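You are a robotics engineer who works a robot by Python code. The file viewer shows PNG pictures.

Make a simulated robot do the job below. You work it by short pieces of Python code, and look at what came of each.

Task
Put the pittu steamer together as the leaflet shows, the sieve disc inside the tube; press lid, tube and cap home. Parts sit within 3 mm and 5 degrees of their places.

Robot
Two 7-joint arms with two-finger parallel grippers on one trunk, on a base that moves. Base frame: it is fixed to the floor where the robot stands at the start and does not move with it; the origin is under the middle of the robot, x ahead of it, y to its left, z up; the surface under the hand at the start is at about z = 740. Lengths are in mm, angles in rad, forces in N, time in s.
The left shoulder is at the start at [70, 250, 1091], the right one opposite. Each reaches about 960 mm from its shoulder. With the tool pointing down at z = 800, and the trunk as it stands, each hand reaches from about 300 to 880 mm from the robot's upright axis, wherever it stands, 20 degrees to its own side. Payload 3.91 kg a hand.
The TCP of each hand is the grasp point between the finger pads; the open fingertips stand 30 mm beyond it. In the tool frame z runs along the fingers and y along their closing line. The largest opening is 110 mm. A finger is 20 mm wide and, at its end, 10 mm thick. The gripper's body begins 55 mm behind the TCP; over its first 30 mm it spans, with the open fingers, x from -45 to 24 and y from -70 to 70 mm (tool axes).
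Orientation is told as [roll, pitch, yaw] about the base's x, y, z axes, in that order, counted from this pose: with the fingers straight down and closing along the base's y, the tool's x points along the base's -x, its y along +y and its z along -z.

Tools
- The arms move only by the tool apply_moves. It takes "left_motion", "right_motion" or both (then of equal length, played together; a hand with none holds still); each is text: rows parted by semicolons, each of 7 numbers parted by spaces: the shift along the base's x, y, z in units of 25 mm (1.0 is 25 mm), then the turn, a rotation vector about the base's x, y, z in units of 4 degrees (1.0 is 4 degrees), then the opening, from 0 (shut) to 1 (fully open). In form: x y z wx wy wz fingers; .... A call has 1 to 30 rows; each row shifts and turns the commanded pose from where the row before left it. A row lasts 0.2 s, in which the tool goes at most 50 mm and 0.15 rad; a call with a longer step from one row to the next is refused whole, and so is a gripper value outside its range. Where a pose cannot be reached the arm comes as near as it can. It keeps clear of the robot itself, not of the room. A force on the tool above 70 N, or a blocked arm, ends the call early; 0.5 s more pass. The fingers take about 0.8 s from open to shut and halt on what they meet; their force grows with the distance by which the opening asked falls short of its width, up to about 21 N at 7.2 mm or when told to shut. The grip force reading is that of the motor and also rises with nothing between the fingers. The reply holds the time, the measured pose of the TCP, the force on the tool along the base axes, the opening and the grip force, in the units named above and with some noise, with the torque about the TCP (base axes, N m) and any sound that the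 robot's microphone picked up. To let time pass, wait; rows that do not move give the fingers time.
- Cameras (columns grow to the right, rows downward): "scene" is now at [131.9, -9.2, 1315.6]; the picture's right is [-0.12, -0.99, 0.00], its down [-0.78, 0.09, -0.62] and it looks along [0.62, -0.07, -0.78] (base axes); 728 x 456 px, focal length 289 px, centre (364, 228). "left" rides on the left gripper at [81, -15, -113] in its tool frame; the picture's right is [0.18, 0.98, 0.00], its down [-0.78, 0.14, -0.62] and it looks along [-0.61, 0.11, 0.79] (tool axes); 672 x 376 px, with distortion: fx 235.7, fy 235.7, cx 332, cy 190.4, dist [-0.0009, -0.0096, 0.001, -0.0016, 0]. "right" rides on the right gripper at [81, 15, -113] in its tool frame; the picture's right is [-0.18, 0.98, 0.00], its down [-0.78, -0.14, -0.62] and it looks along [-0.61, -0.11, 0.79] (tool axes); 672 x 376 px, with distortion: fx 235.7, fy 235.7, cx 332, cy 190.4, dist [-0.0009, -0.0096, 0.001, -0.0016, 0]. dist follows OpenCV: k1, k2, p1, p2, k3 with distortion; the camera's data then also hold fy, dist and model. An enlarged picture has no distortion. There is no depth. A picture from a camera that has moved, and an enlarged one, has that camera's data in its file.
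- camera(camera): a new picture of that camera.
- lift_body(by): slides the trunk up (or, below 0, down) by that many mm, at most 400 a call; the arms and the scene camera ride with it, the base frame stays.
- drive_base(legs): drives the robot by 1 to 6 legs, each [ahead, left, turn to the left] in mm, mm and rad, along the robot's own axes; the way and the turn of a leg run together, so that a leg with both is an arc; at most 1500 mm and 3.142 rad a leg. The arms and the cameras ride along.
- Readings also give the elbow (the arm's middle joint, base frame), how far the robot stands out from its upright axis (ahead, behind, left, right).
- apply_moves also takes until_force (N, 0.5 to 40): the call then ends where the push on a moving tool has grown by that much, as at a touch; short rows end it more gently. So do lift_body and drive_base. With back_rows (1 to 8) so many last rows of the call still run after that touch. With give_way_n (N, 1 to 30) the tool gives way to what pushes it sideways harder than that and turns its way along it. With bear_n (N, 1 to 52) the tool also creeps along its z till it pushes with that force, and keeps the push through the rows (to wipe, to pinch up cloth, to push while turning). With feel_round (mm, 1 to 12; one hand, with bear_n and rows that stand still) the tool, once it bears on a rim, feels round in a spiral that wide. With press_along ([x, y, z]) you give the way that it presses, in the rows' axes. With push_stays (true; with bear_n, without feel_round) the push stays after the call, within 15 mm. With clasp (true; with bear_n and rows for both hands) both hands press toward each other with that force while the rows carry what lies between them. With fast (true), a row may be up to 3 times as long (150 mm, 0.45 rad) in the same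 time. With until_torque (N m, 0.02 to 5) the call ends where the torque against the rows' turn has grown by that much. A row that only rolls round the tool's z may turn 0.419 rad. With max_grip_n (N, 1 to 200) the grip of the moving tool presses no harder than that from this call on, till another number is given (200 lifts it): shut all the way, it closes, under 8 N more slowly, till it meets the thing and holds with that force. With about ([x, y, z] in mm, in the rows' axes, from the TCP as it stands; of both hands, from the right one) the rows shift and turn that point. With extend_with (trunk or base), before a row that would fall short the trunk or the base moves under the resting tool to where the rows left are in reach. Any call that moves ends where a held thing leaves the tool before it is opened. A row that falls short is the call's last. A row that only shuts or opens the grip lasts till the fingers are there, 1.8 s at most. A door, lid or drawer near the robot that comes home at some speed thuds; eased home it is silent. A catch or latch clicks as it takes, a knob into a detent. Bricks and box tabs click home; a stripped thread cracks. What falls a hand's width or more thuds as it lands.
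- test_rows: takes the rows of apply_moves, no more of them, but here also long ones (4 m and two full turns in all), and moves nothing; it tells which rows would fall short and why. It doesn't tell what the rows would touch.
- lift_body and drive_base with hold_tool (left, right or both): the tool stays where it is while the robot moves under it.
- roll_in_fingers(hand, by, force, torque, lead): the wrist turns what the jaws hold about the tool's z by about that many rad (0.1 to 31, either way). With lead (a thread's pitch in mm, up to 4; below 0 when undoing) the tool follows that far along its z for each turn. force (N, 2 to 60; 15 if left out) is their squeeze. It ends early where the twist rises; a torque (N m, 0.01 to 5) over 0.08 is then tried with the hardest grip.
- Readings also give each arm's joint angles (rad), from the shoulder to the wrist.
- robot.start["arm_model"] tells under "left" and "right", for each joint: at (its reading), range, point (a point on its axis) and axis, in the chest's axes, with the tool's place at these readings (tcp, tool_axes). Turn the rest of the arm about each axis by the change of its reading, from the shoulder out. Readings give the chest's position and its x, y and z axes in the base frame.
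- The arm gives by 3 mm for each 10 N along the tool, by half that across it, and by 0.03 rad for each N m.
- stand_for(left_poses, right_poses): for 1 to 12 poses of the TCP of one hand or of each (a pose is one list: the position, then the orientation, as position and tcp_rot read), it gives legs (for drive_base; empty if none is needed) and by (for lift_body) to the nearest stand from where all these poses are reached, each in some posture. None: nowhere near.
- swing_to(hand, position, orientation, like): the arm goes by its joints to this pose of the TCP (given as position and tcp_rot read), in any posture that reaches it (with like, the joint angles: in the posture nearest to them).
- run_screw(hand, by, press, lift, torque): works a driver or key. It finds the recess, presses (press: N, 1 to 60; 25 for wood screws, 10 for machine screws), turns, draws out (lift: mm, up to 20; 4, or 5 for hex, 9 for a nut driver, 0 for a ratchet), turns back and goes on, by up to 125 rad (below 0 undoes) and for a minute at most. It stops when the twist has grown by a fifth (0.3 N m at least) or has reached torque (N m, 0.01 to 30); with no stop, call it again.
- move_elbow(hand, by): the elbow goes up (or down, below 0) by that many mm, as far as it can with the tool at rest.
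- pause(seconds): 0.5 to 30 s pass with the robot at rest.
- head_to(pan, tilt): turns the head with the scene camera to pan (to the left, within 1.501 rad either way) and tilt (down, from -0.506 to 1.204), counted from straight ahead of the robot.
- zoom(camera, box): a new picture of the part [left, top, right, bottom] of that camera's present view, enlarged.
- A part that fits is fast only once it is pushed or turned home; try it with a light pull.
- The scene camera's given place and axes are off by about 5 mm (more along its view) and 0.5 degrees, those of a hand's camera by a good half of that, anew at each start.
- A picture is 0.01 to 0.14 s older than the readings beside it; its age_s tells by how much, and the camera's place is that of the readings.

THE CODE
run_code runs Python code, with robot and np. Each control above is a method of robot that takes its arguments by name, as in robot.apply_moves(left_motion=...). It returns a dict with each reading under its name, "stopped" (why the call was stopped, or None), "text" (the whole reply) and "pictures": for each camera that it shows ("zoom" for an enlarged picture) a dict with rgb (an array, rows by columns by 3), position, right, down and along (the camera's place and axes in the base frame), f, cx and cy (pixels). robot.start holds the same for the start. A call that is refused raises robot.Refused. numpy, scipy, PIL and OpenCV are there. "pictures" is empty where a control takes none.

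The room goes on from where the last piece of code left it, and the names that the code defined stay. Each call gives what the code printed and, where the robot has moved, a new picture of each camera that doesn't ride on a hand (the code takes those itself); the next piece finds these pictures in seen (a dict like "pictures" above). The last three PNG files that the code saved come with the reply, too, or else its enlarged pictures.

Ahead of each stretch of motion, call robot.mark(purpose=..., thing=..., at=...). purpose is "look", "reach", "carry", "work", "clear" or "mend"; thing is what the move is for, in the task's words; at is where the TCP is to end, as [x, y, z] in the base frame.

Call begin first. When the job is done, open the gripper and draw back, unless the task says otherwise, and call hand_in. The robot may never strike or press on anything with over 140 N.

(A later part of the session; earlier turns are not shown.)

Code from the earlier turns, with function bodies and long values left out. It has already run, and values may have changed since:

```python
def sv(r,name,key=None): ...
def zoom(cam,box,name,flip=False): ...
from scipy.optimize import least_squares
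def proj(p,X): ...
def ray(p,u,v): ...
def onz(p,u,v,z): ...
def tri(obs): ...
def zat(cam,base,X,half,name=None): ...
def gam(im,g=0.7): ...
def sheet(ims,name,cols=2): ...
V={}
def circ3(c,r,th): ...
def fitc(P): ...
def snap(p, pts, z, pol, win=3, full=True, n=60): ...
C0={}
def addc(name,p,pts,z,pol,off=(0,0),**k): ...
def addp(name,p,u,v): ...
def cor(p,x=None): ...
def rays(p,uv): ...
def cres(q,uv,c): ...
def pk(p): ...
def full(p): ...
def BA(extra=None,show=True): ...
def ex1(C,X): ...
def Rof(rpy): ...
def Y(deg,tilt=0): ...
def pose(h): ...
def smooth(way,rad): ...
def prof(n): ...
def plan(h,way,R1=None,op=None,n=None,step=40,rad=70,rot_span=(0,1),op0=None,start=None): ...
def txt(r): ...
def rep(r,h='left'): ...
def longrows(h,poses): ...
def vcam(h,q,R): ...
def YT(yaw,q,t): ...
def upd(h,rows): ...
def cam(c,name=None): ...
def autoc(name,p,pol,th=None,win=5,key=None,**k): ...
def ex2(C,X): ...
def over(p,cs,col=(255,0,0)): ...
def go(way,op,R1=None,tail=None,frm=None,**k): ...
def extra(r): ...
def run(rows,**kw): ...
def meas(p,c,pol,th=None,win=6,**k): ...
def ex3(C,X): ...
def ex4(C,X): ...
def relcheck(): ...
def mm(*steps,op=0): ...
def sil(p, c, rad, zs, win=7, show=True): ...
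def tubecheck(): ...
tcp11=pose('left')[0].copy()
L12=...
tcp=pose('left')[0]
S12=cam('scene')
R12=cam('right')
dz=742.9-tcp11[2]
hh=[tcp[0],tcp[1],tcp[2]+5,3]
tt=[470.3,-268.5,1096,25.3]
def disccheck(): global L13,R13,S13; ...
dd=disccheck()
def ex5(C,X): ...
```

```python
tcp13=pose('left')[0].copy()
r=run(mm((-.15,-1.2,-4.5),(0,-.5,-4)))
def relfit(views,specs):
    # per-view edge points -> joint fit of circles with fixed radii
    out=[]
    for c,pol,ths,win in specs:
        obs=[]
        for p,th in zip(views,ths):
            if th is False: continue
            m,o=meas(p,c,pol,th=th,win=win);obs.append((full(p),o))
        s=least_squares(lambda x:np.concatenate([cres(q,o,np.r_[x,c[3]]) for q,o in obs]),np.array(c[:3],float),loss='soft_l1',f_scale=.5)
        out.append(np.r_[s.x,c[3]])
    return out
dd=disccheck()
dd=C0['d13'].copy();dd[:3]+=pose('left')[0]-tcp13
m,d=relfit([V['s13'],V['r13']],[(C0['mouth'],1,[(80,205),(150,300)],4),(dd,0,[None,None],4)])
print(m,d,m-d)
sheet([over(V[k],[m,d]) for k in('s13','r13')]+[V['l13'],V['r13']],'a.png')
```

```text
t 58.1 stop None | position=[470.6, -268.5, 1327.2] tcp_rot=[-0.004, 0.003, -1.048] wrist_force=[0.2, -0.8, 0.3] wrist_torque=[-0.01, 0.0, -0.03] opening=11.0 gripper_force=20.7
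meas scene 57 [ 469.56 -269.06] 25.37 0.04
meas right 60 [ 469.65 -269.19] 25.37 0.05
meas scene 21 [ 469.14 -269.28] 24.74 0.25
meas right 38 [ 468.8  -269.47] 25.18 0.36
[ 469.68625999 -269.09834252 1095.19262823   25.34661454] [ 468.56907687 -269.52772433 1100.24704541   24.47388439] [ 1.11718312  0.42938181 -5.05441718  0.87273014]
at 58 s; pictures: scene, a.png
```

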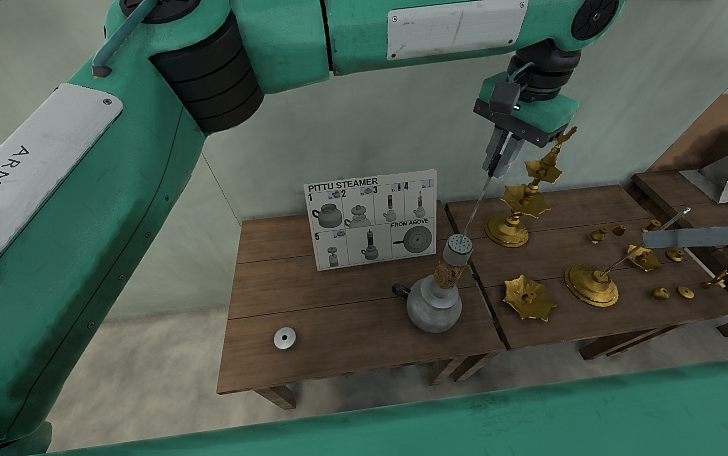

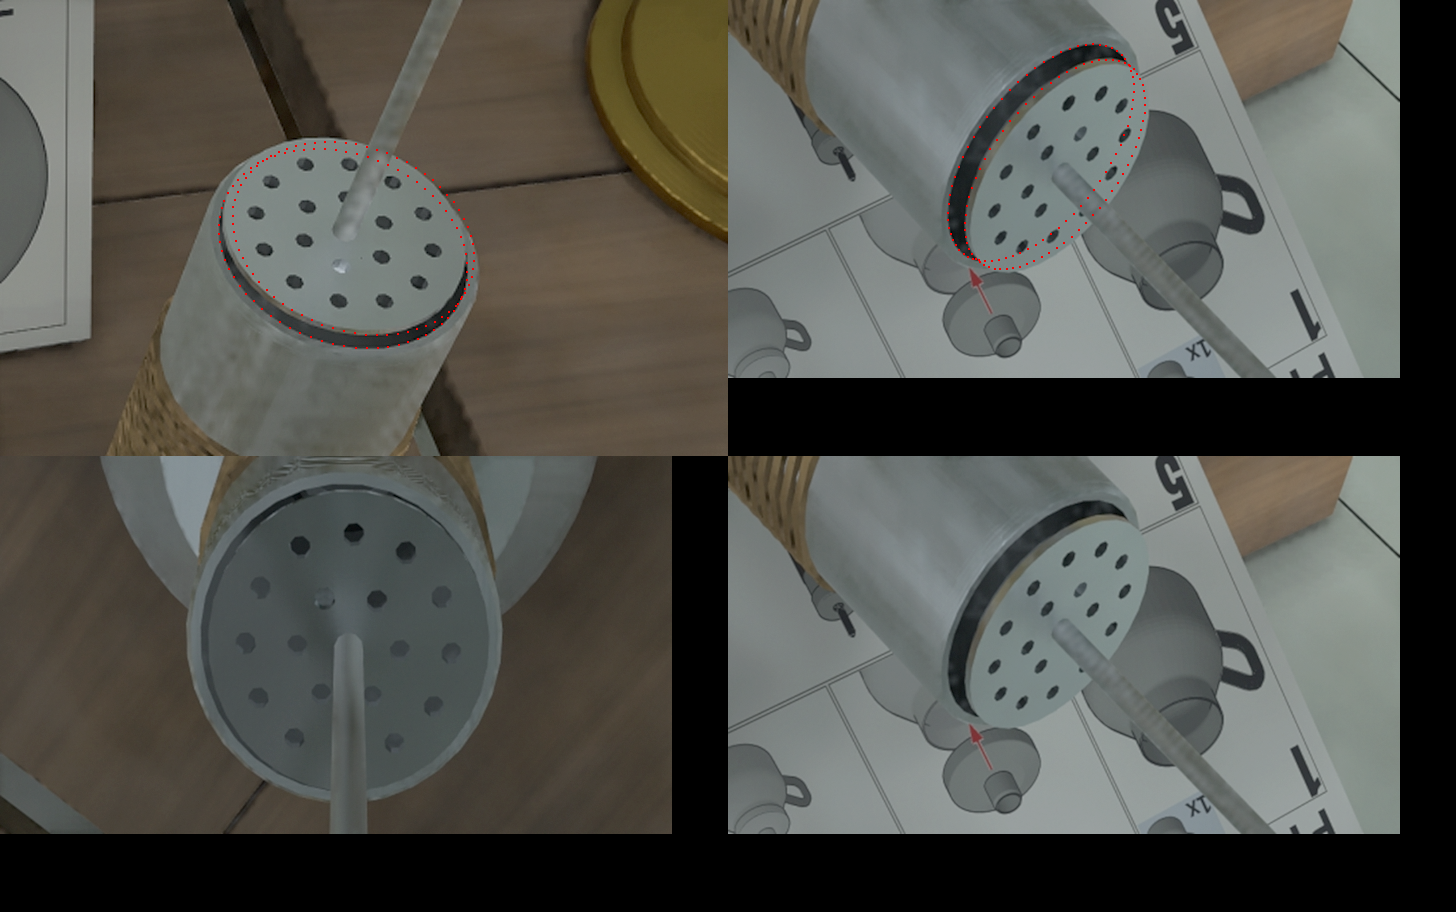

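```python
def manfit(items,c):
    obs=[]
    for p,pts,off,pol,fl in items:
        o,cc,rr,e=snap(full(p),np.array(pts,float)-off,c[2],pol,full=fl);print(p['cam'],len(o),cc.round(2),round(rr,2),round(e,2));obs.append((full(p),o))
    s=least_squares(lambda x:np.concatenate([cres(q,o,np.r_[x,c[3]]) for q,o in obs]),np.array(c[:3],float),loss='soft_l1',f_scale=.5)
    return np.r_[s.x,c[3]]
d=manfit([(V['s13'],[(225,215),(255,158),(320,138),(420,175),(465,250),(432,314),(365,331),(272,297)],(0,0),-1,True),
          (V['r13'],[(1115,519),(1149,560),(1112,648),(1052,707),(997,727),(970,690),(992,620),(1052,550)],(728,456),-1,True)],dd)
print(d,m-d)
sheet([over(V[k],[m,d]) for k in('s13','r13')],'a.png')
```

```text
scene 43 [ 469.89 -268.15] 24.45 0.07
right 41 [ 470.07 -267.92] 24.39 0.09
[ 469.86945793 -268.0662561  1100.46115751   24.47388439] [-0.18319793 -1.03208643 -5.26852927  0.87273014]
at 58 s; pictures: a.png
```

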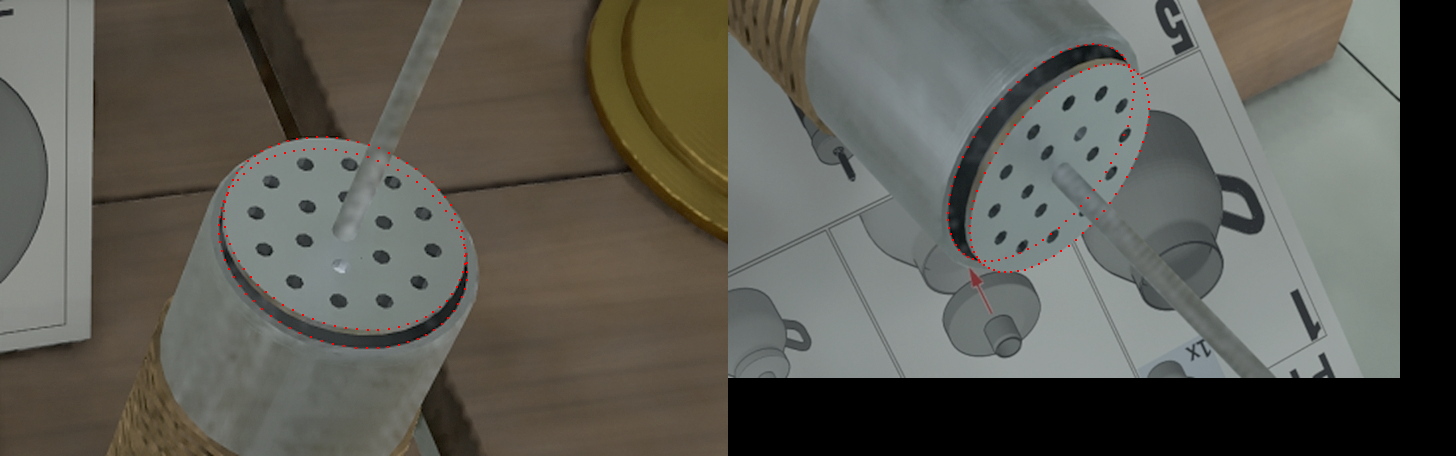

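```python
r=run(mm((-.15,-.8,-1),(0,-.1,-1.5),(0,0,-2.5),(0,0,-3),(0,0,-4),(0,0,-4)),until_force=2.5)
dd=disccheck()
```

```text
t 59.8 stop None | position=[470.5, -269.1, 1311.1] tcp_rot=[-0.002, 0.005, -1.048] wrist_force=[0.2, -0.1, 0.9] wrist_torque=[-0.01, 0.01, 0.03] opening=11.0 gripper_force=21.6
at 60 s; pictures: scene, a.png
```

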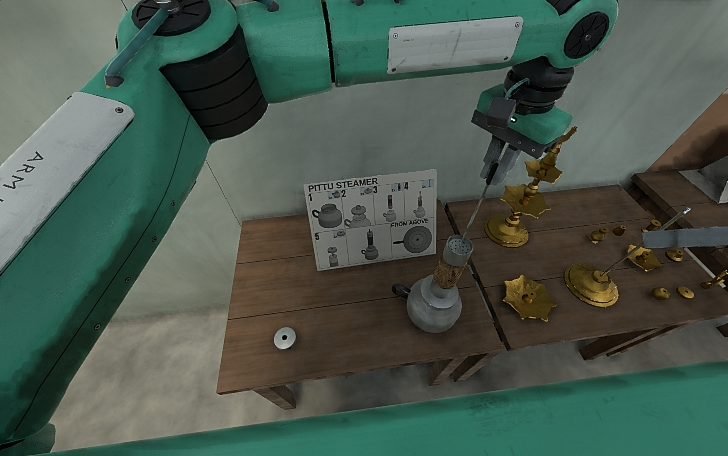

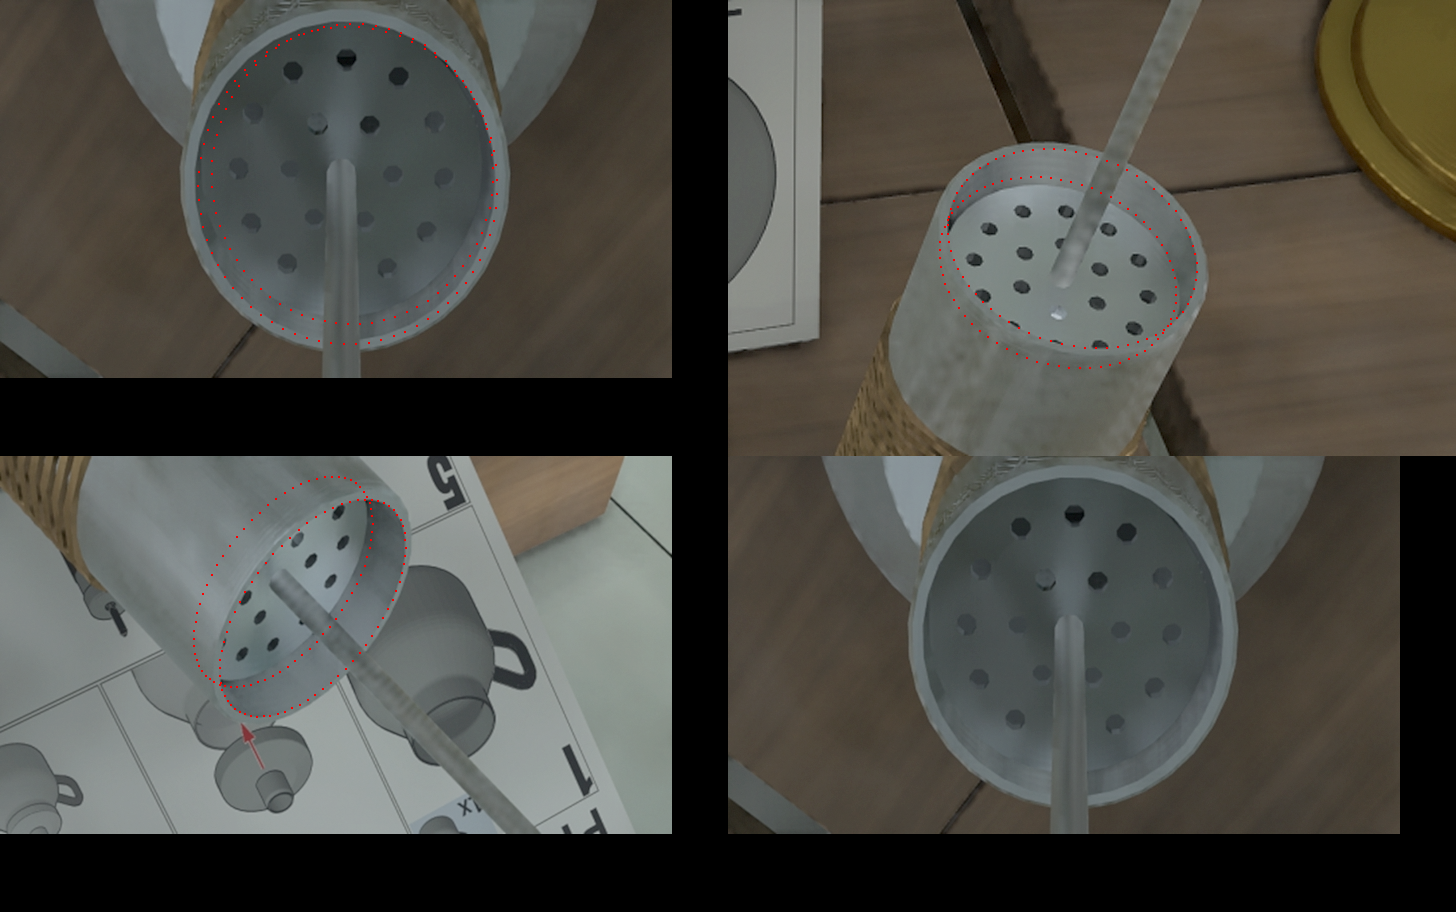

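```python
r=go([[470.3,-269.3,1172]],0,step=14)
if r['stopped'] is None and np.linalg.norm(r['left_wrist_force'])<3:
    r=run(mm(*[(0,0,-4)]*10),until_force=3)
L14=cam('left');S14=cam('scene');R14=cam('right');X=C0['mouth'][:3]+[0,0,20]
tcp=pose('left')[0]
sheet([over(zat('left',L14,tcp+[0,0,-10],40),[[tcp[0],tcp[1],tcp[2]+5,3]]),over(zat('scene',S14,X,30),['mouth']),over(zat('right',R14,X,32),['mouth']),V['l12h']],'a.png')
```

```text
t 63.1 stop None | position=[470.1, -271.6, 1171.0] tcp_rot=[0.001, -0.001, -1.048] wrist_force=[0.2, 0.5, -0.6] wrist_torque=[-0.01, -0.05, -0.01] opening=11.0 gripper_force=21.0
t 65.4 stop stopped in row 9 (left hand): the force on the tool changed by as much as was asked; the commanded pose now lies on the row's line, as far along as the tool got | position=[470.6, -270.6, 1142.3] tcp_rot=[-0.001, -0.001, -1.048] wrist_force=[0.1, -0.5, -0.6] wrist_torque=[0.01, 0.01, 0.02] opening=11.0 gripper_force=21.3
>> stopped in row 9 (left hand): the force on the tool changed by as much as was asked; the commanded pose now lies on the row's line, as far along as the tool got
at 65 s; pictures: scene, a.png
```

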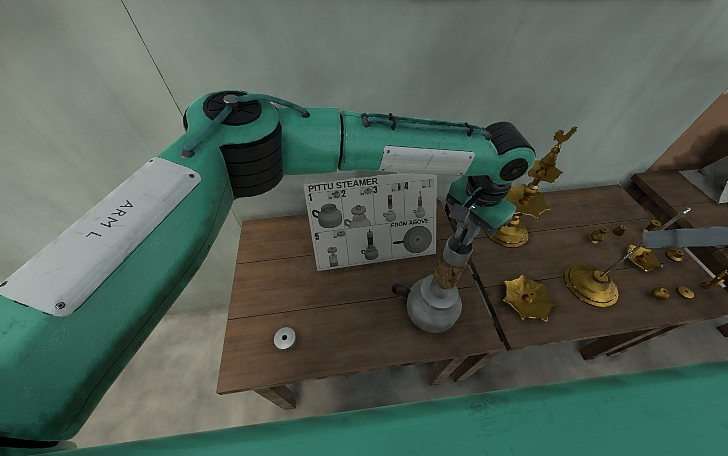

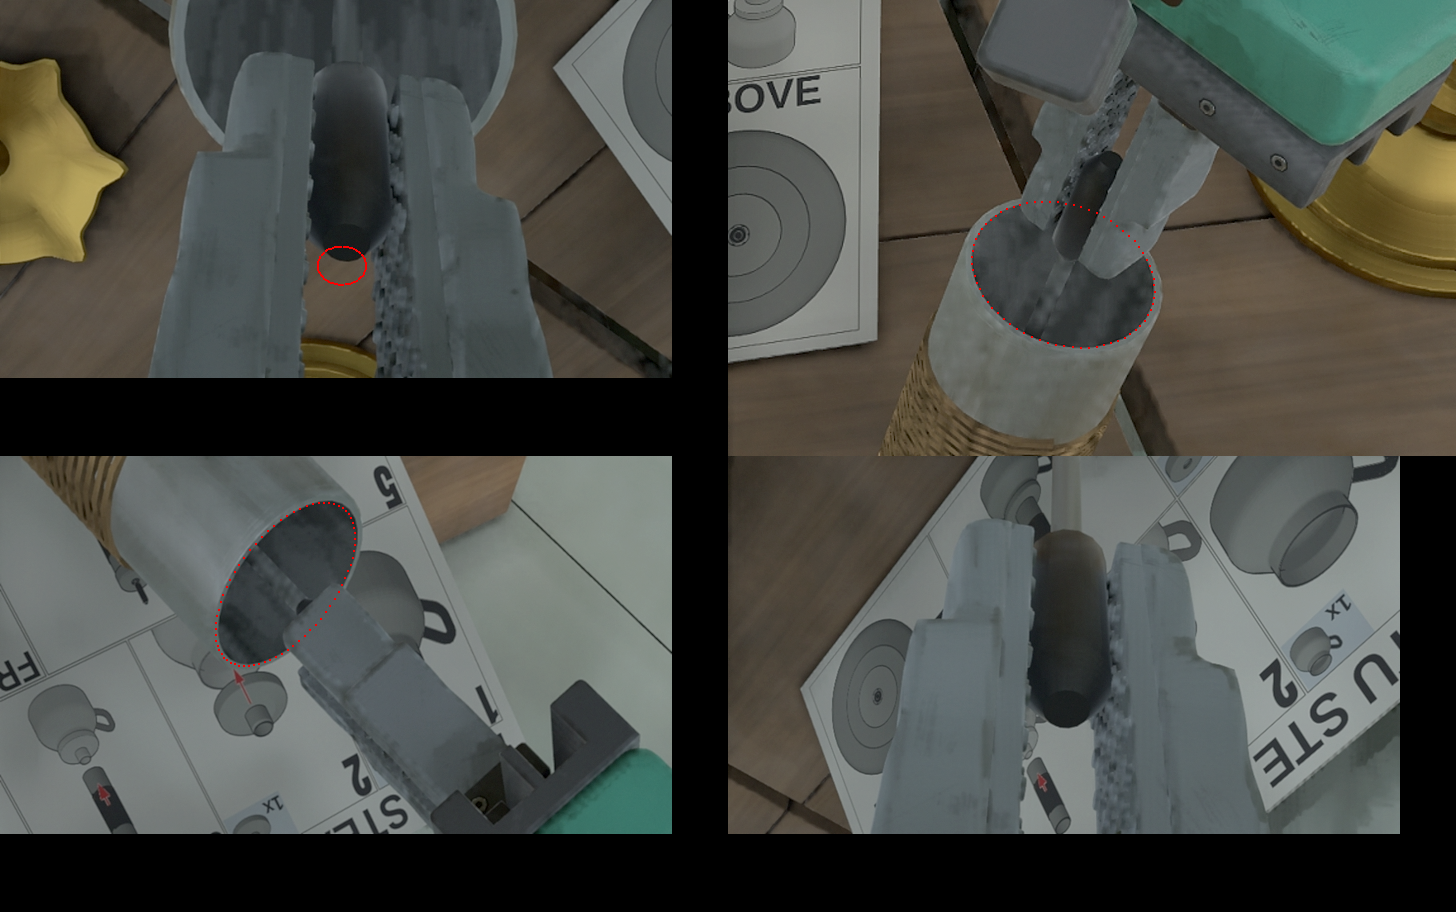

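```python
way=[[470.6,-270.6,1240],[432.5,173,950],[432.5,173,815]]
t=robot.test_rows(left_motion=txt(plan('left',way+[[432.5,173,770]],None,.7,step=45,rad=45)))['text'];print(t)
if 'every row' in t:
    robot.mark(purpose='clear',thing='sieve disc',at=[470.6,-270.6,1210])
    r=run(mm((0,0,0),op=.35))
    robot.mark(purpose='reach',thing='cap',at=[432.5,173,774])
    rows=plan('left',way,None,.35,step=42,rad=45)
    rows[:,6]=np.interp(np.arange(len(rows)),[0,6,12],[.35,.35,.9])
    r=run(rows)
    L15=cam('left','b.png');S15=cam('scene');R15=cam('right')
    V['l15']=zat('left',L15,[432.5,173,760],55);X=C0['mouth'][:3]+[0,0,25]
    V['s15']=zat('scene',S15,X,28);V['r15']=zat('right',R15,X,32)
    hh=[*C0['mouth'][:2],1147,3]
    sheet([over(V['l15'],['caphole',[432.5,173,759,31]]),over(V['s15'],['mouth',hh]),over(V['r15'],['mouth',hh])],'a.png')
```

```text
every row is in reach
t 66.0 stop None | position=[470.8, -270.6, 1142.6] tcp_rot=[-0.001, 0.001, -1.048] wrist_force=[-0.2, -0.3, -0.3] wrist_torque=[-0.01, 0.01, 0.02] opening=38.7 gripper_force=0.1
t 71.2 stop None | position=[436.6, 173.8, 813.3] tcp_rot=[0.001, -0.001, -1.048] wrist_force=[0.9, 0.0, 0.0] wrist_torque=[-0.01, -0.01, 0.01] opening=99.4 gripper_force=0.1
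at 71 s; pictures: scene, b.png, a.png
```

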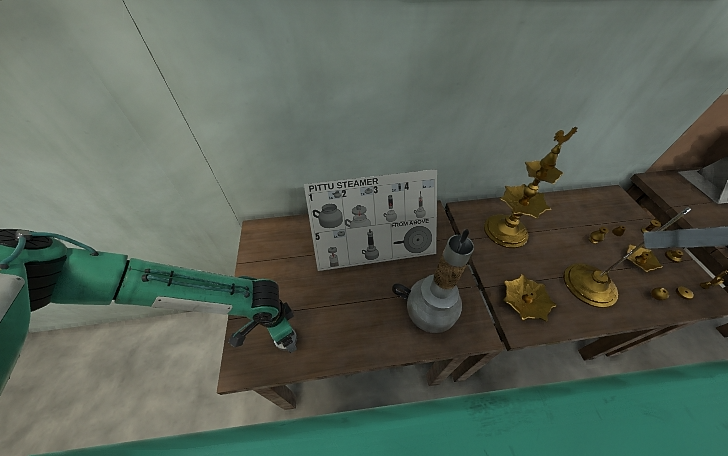

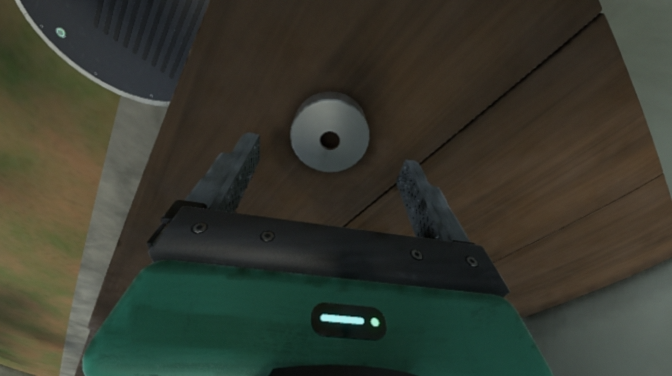

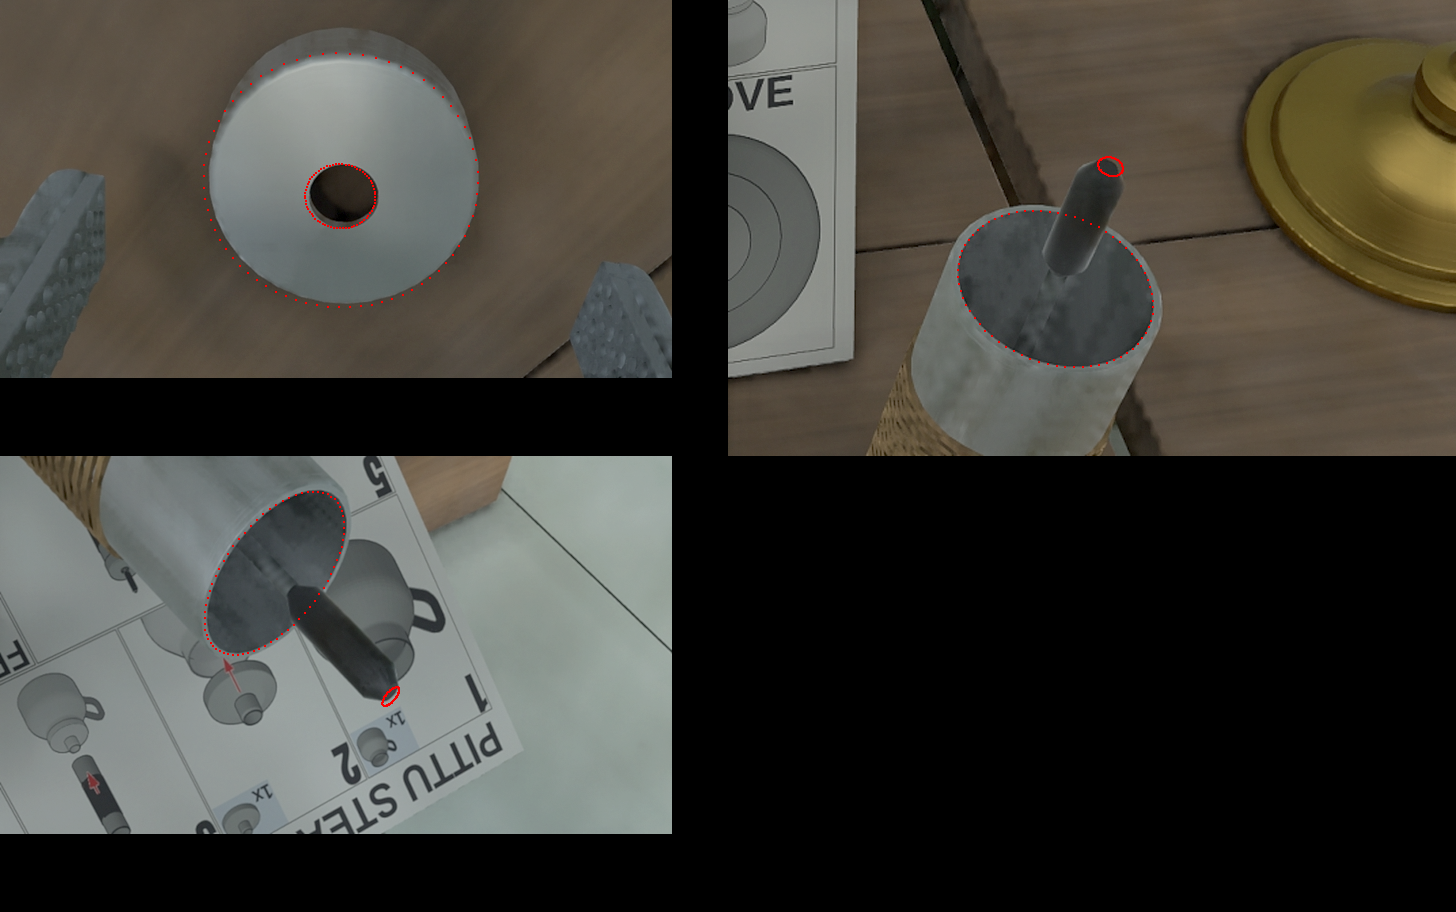

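```python
HT=tri([(full(V['s15']),1107-728,168),(full(V['r15']),386,693-456)]);print(HT)
c,o=meas(V['l15'],[433.1,173.2,760.8,7.9],1,win=3)
r=go([[c[0],c[1],773.5]],.75,op0=.9,step=15,until_force=5)
L16=cam('left');V['l16']=zat('left',L16,c[:3],65)
c,o=meas(V['l16'],c,1,win=5)
tcp=pose('left')[0]
sheet([over(V['l16'],[c,[tcp[0],tcp[1],759,30.5]])],'a.png',1)
```

```text
(array([ 470.2, -269.1, 1145.3]), [0.2, 0.2])
meas left 53 [433.03 173.45] 7.85 0.03
t 73.4 stop None | position=[430.5, 171.1, 774.1] tcp_rot=[-0.001, 0.003, -1.048] wrist_force=[-0.6, 0.5, 0.0] wrist_torque=[0.01, 0.01, -0.01] opening=82.8 gripper_force=0.0
meas left 44 [432.68 171.79] 7.91 0.04
at 73 s; pictures: scene, a.png
```

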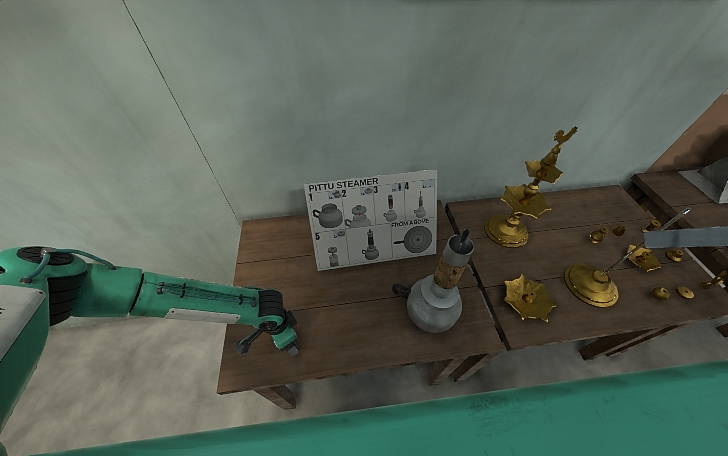

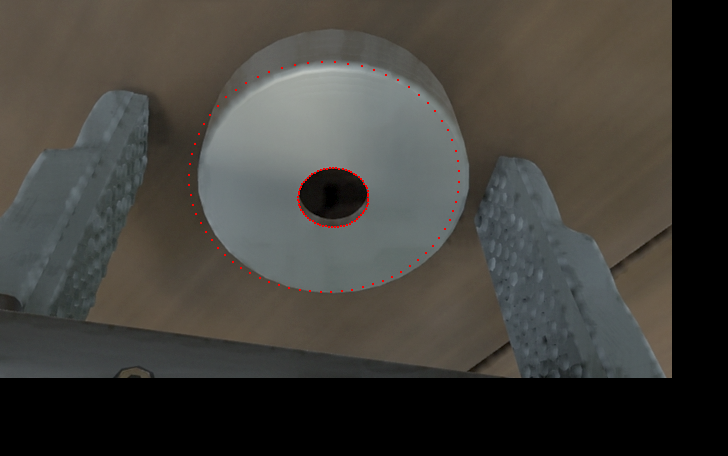

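```python
r=run(mm((1.6,.6,0),op=.65)+mm((0,0,0),op=0))
tcp16=pose('left')[0].copy()
way=[[432,172,900],[466,-190,1222],[470,-269.2,1222],[470,-269.2,1187]]
t=robot.test_rows(left_motion=txt(plan('left',way,None,0,step=42,rad=60)))['text'];print(t)
if 'every row' in t and 56<r['left_opening']<64:
    robot.mark(purpose='carry',thing='cap',at=[470,-269.2,1112])
    r=go(way,0,step=42,rad=60)
def capcheck(h=30):
    global L17,S17,R17
    tcp=pose('left')[0];L17=cam('left');S17=cam('scene');R17=cam('right')
    ch=np.r_[tcp+[0,0,760.8-tcp16[2]],7.9];cb=np.r_[tcp+[0,0,740.5-tcp16[2]],30.5]
    V['l17']=zat('left',L17,ch[:3]-[0,0,15],70);V['s17']=zat('scene',S17,cb[:3]-[0,0,10],h);V['r17']=zat('right',R17,cb[:3]-[0,0,10],h+5)
    sheet([over(V[k],['mouth',ch,cb]) for k in('l17','s17','r17')]+[V['r17']],'a.png');return ch,cb
ch,cb=capcheck()
```

```text
t 74.6 stop None | position=[431.8, 172.9, 773.6] tcp_rot=[0.004, 0.002, -1.046] wrist_force=[0.1, 0.6, 1.0] wrist_torque=[0.02, -0.03, 0.0] opening=61.1 gripper_force=20.7
every row is in reach
t 79.6 stop None | position=[469.8, -268.2, 1188.0] tcp_rot=[0.001, -0.001, -1.046] wrist_force=[0.1, -0.1, 0.4] wrist_torque=[-0.01, 0.0, 0.04] opening=61.1 gripper_force=20.6
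at 80 s; pictures: scene, a.png
```

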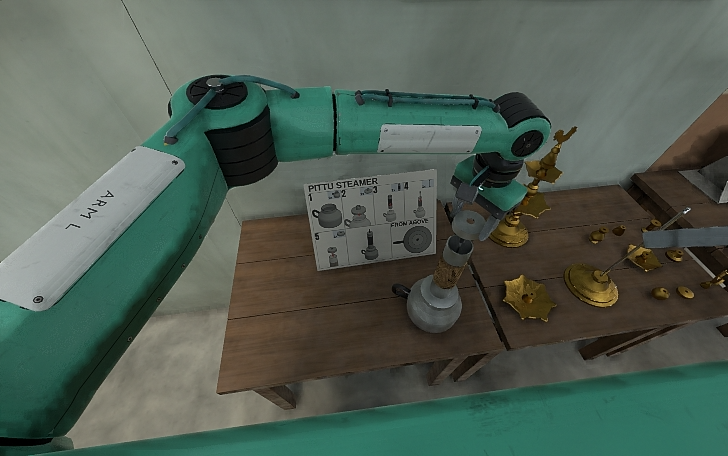

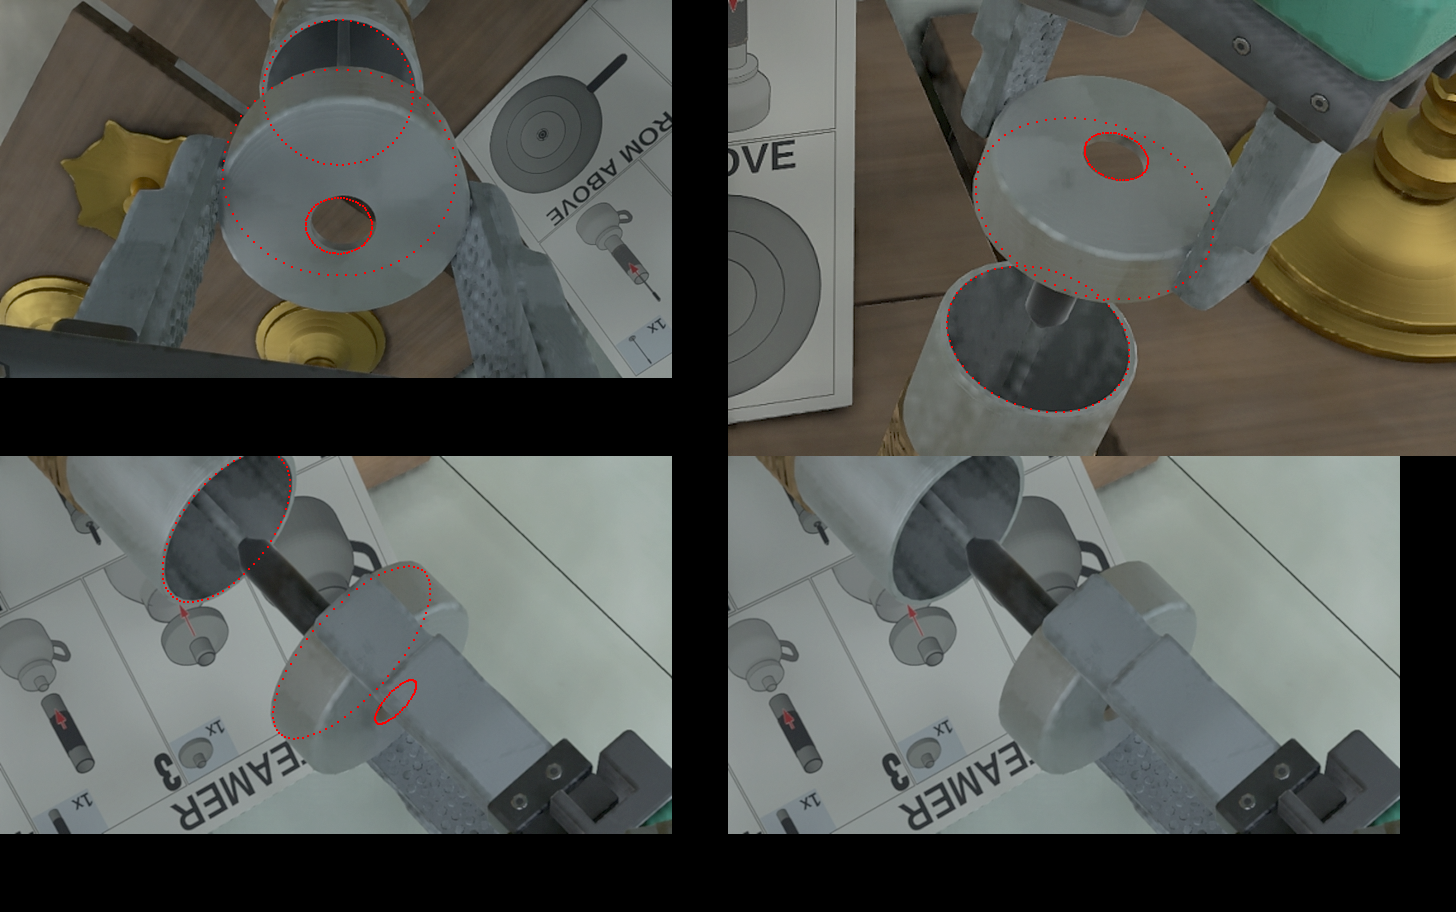

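```python
def capoff():
    A=[];B=[];M=C0['mouth']
    n,o1=sil(V['r17'],M,30.7,cb[2]+np.arange(3,14,2),win=9)
    p=zat('right',R17,M[:3]-[0,0,20],32);n,o2=sil(p,M,27.9,np.arange(1058,1080,4),win=5);A.append(n);B.append(o1-o2)
    p=zat('left',L17,M[:3]-[0,0,15],65);n,o2=sil(p,M,27.9,np.arange(1052,1072,4),win=6)
    c,o=meas(V['l17'],ch,0,win=4);A.append(n);B.append((c[:2]-M[:2])@n-o2)
    d=np.linalg.solve(A,B);print('cap - tube',d);return d
d=capoff()
```

```text
right n [-0.68  0.73] off 0.41 r 31.37 [1.1 1.1 1.1 1.1 1.1 1.1] [-0.9 -0.7  1.1  0.2  0.7  0.3]
right n [-0.68  0.73] off 0.69 r 27.91 [ 0.1 -0.   0.9  0.7  0.7  0.7] [ 0.6  1.5 -0.7 -0.7 -0.8 -1.1]
left n [0.77 0.63] off 0.98 r 27.86 [0.9 0.9 0.9 1.  1. ] [ 0.5  0.1 -1.  -1.1 -1.1]
meas left 51 [ 470.1 -266.9] 7.76 0.03
cap - tube [0.83032165 0.39457501]
at 80 s; pictures: 255_zoom.png, 256_zoom.png
```

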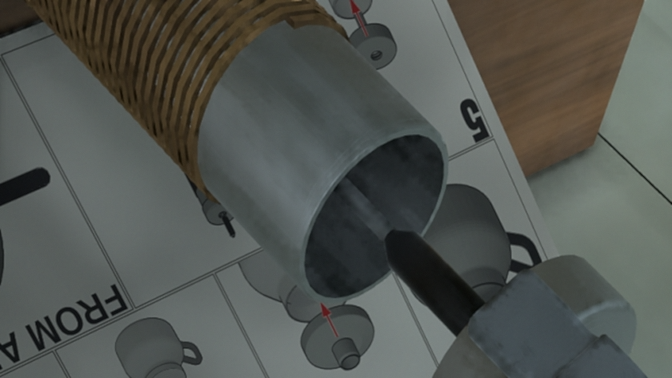

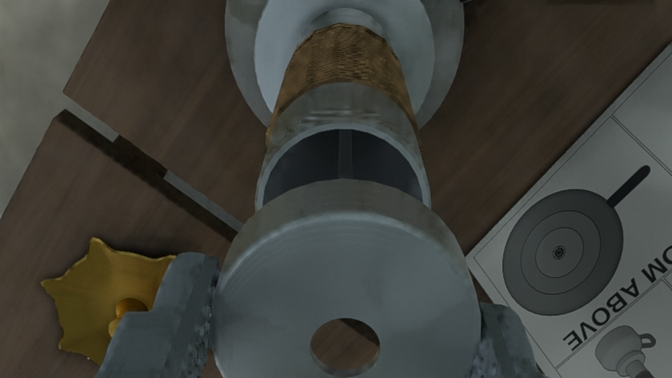

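```python
r=run(mm((-.4,-.6,-5),*[(0,0,-5)]*10),until_force=3)
ch,cb=capcheck()
d=capoff()
```

```text
t 82.3 stop None | position=[468.6, -268.3, 1131.8] tcp_rot=[0.002, -0.001, -1.046] wrist_force=[0.2, 0.8, 0.0] wrist_torque=[-0.01, -0.01, 0.01] opening=61.1 gripper_force=21.1
right n [-0.68  0.73] off 1.22 r 31.03 [1.5 1.6 2.7 1.5 1.5 1.6] [ 1.7 -0.9 -0.9 -1.7 -0.9 -0.9]
right n [-0.68  0.73] off 0.74 r 27.97 [1.  0.9 0.9 0.7 0.8 0.8] [ 0.6  1.5 -0.7 -0.6 -0.9 -0.9]
left n [0.75 0.66] off -0.99 r 28.51 [-0.4 -0.3 -0.4 -0.4 -0.4] [2.  1.7 1.2 0.8 1.6]
meas left 35 [ 468.68 -269.69] 7.95 0.05
cap - tube [-0.31523092  0.35556797]
at 82 s; pictures: scene, a.png
```

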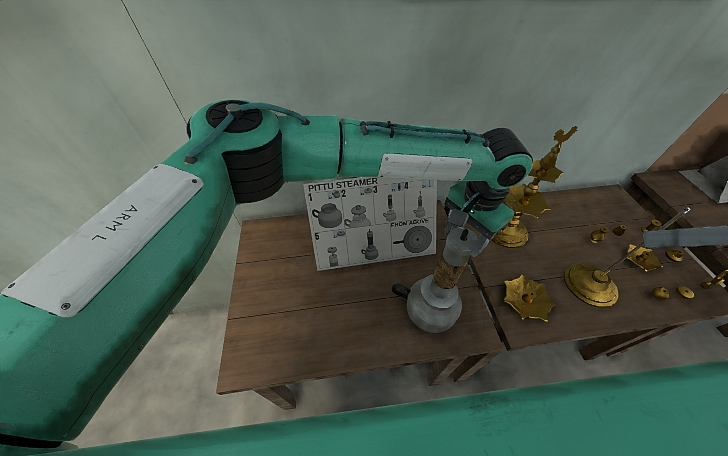

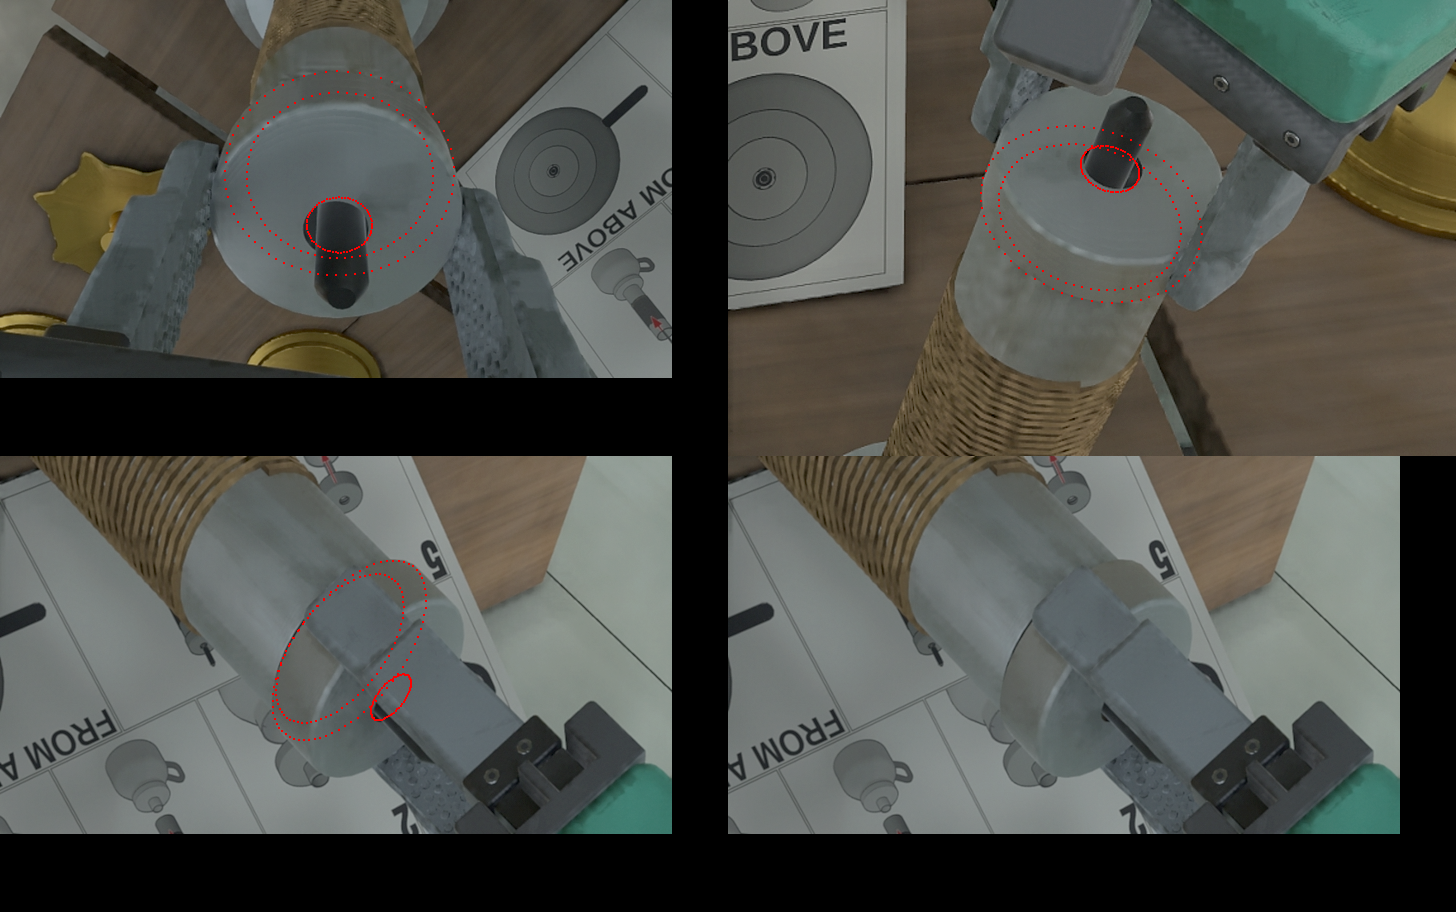

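```python
robot.mark(purpose='work',thing='cap',at=[469.2,-268.7,1110])
r=run(mm((.5,-.3,-2),*[(0,0,-3)]*9),until_force=12)
ch,cb=capcheck()
```

```text
t 84.8 stop stopped in row 10 (left hand): the force on the tool changed by as much as was asked; the commanded pose now lies on the row's line, as far along as the tool got | position=[470.3, -268.9, 1113.0] tcp_rot=[0.002, -0.001, -1.046] wrist_force=[0.1, -0.3, -1.1] wrist_torque=[-0.04, -0.04, 0.03] opening=61.1 gripper_force=20.8
>> heard: snap
>> stopped in row 10 (left hand): the force on the tool changed by as much as was asked; the commanded pose now lies on the row's line, as far along as the tool got
at 85 s; pictures: scene, a.png
```

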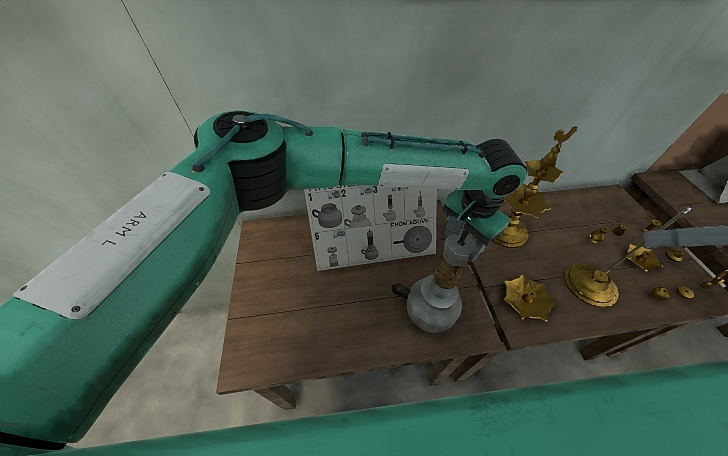

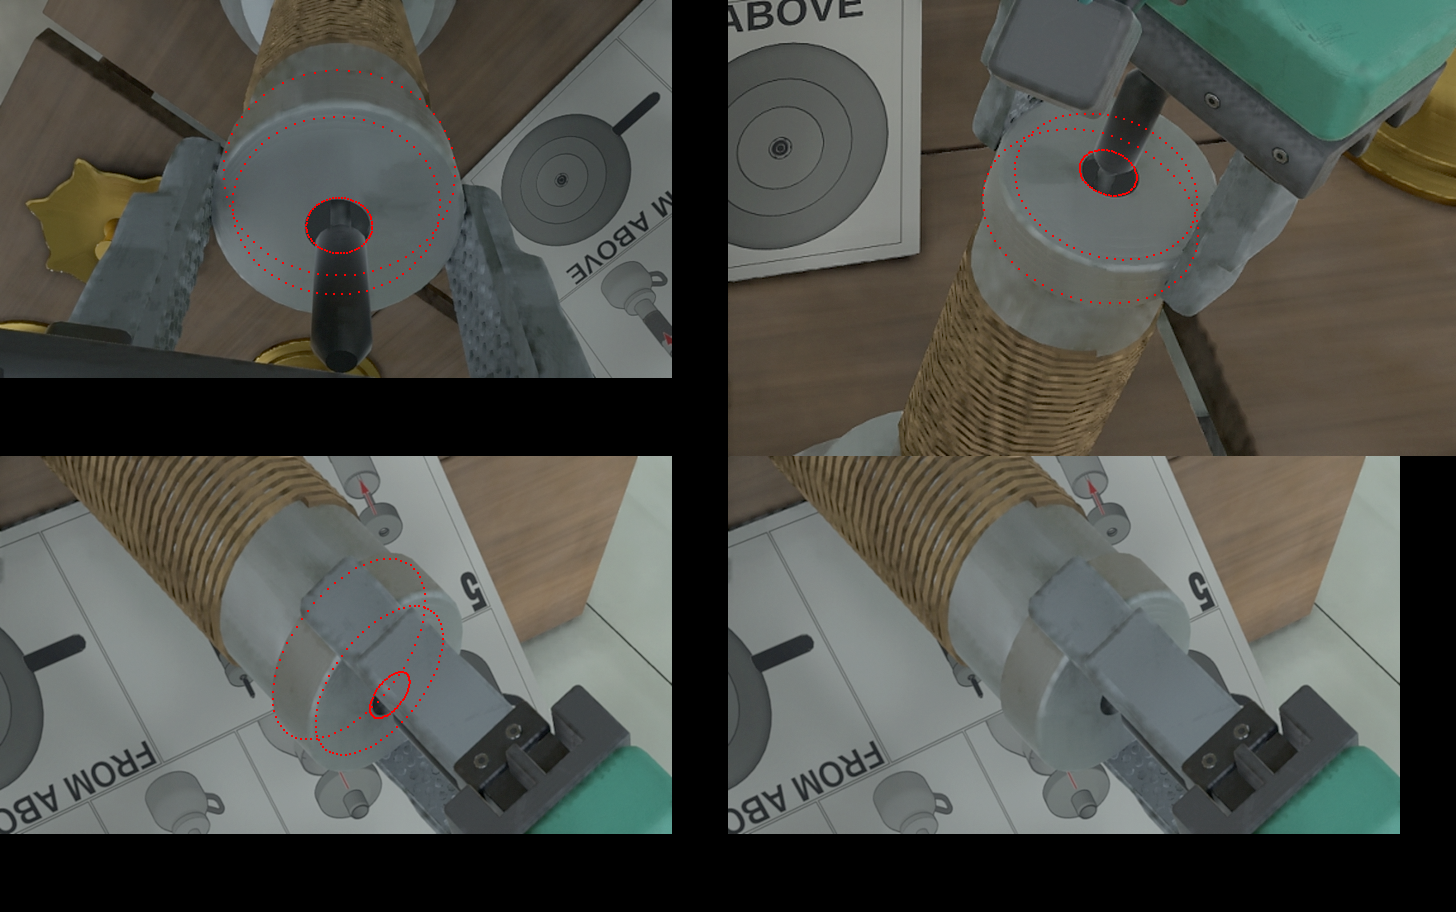

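```python
robot.mark(purpose='work',thing='cap',at=[470.3,-268.9,1112])
r=run(mm(*[(0,0,0)]*5),bear_n=20)
f=r['left_wrist_force'][2];d=f*.4+5
r=run(mm((0,0,d*.35),(0,0,d*.35),(0,0,d*.2),(0,0,d*.1),(0,0,0),(0,0,0)));print(r.get('left_mean force'))
ch,cb=capcheck()
```

```text
t 86.0 stop None | position=[469.6, -269.5, 1110.9] tcp_rot=[0.0, -0.001, -1.042] wrist_force=[0.2, 1.4, 18.3] wrist_torque=[0.08, 0.02, 0.11] opening=61.1 gripper_force=20.2
t 87.3 stop None | position=[470.3, -271.0, 1113.4] tcp_rot=[0.0, 0.002, -1.048] wrist_force=[-0.5, 0.6, -7.5] wrist_torque=[-0.05, 0.0, -0.01] opening=61.1 gripper_force=21.2
[-0.08, -0.09, -6.91]
at 87 s; pictures: scene, a.png
```

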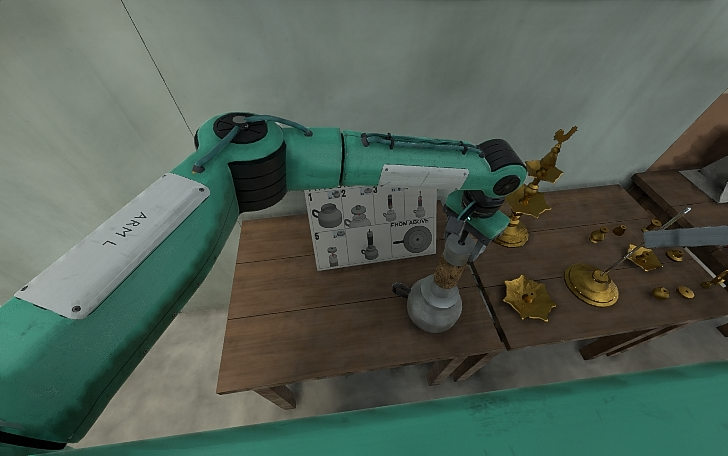

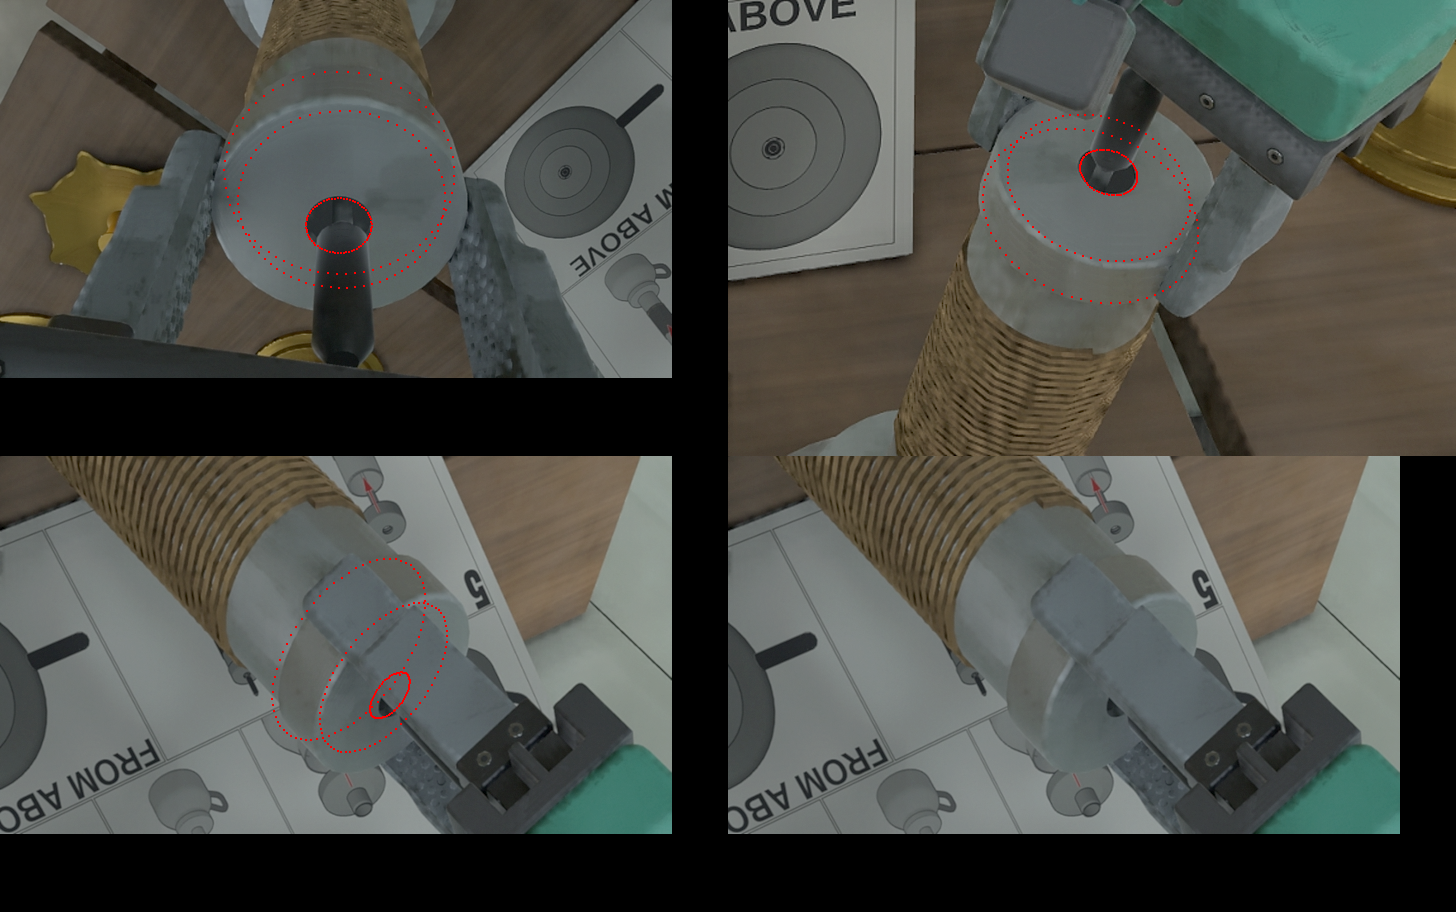

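```python
robot.mark(purpose='clear',thing='cap',at=[470,-80,1235])
r=run(mm((0,0,-2.5),(0,0,-1.8),(0,0,0))+mm((0,0,0),op=.85))
r=go([[470,-270,1235],[470,-80,1235]],1,op0=.85,step=40,rad=40)
S=cam('scene');R=cam('right');L=cam('left')
a=zat('scene',S,[470,-270,970],62);b=zat('right',R,[470,-270,1085],50);c=zat('left',L,[470,-270,990],85);d=zat('scene',S,[470,-270,1105],24)
sheet([a,b,c,d],'a.png')
h,o=meas(d,[470,-270.5,1100,7.9],0,th=(60,220),win=6)
```

```text
t 88.4 stop None | position=[469.1, -267.5, 1110.7] tcp_rot=[0.0, 0.003, -1.047] wrist_force=[-0.6, -0.8, 0.0] wrist_torque=[-0.04, 0.0, 0.02] opening=94.0 gripper_force=0.0
t 91.0 stop None | position=[471.8, -82.2, 1235.2] tcp_rot=[-0.001, 0.005, -1.047] wrist_force=[-0.4, -0.5, -0.4] wrist_torque=[0.03, 0.02, -0.01] opening=109.8 gripper_force=0.1
meas scene 60 [ 468.99 -268.98] 7.91 0.04
at 91 s; pictures: scene, a.png
```

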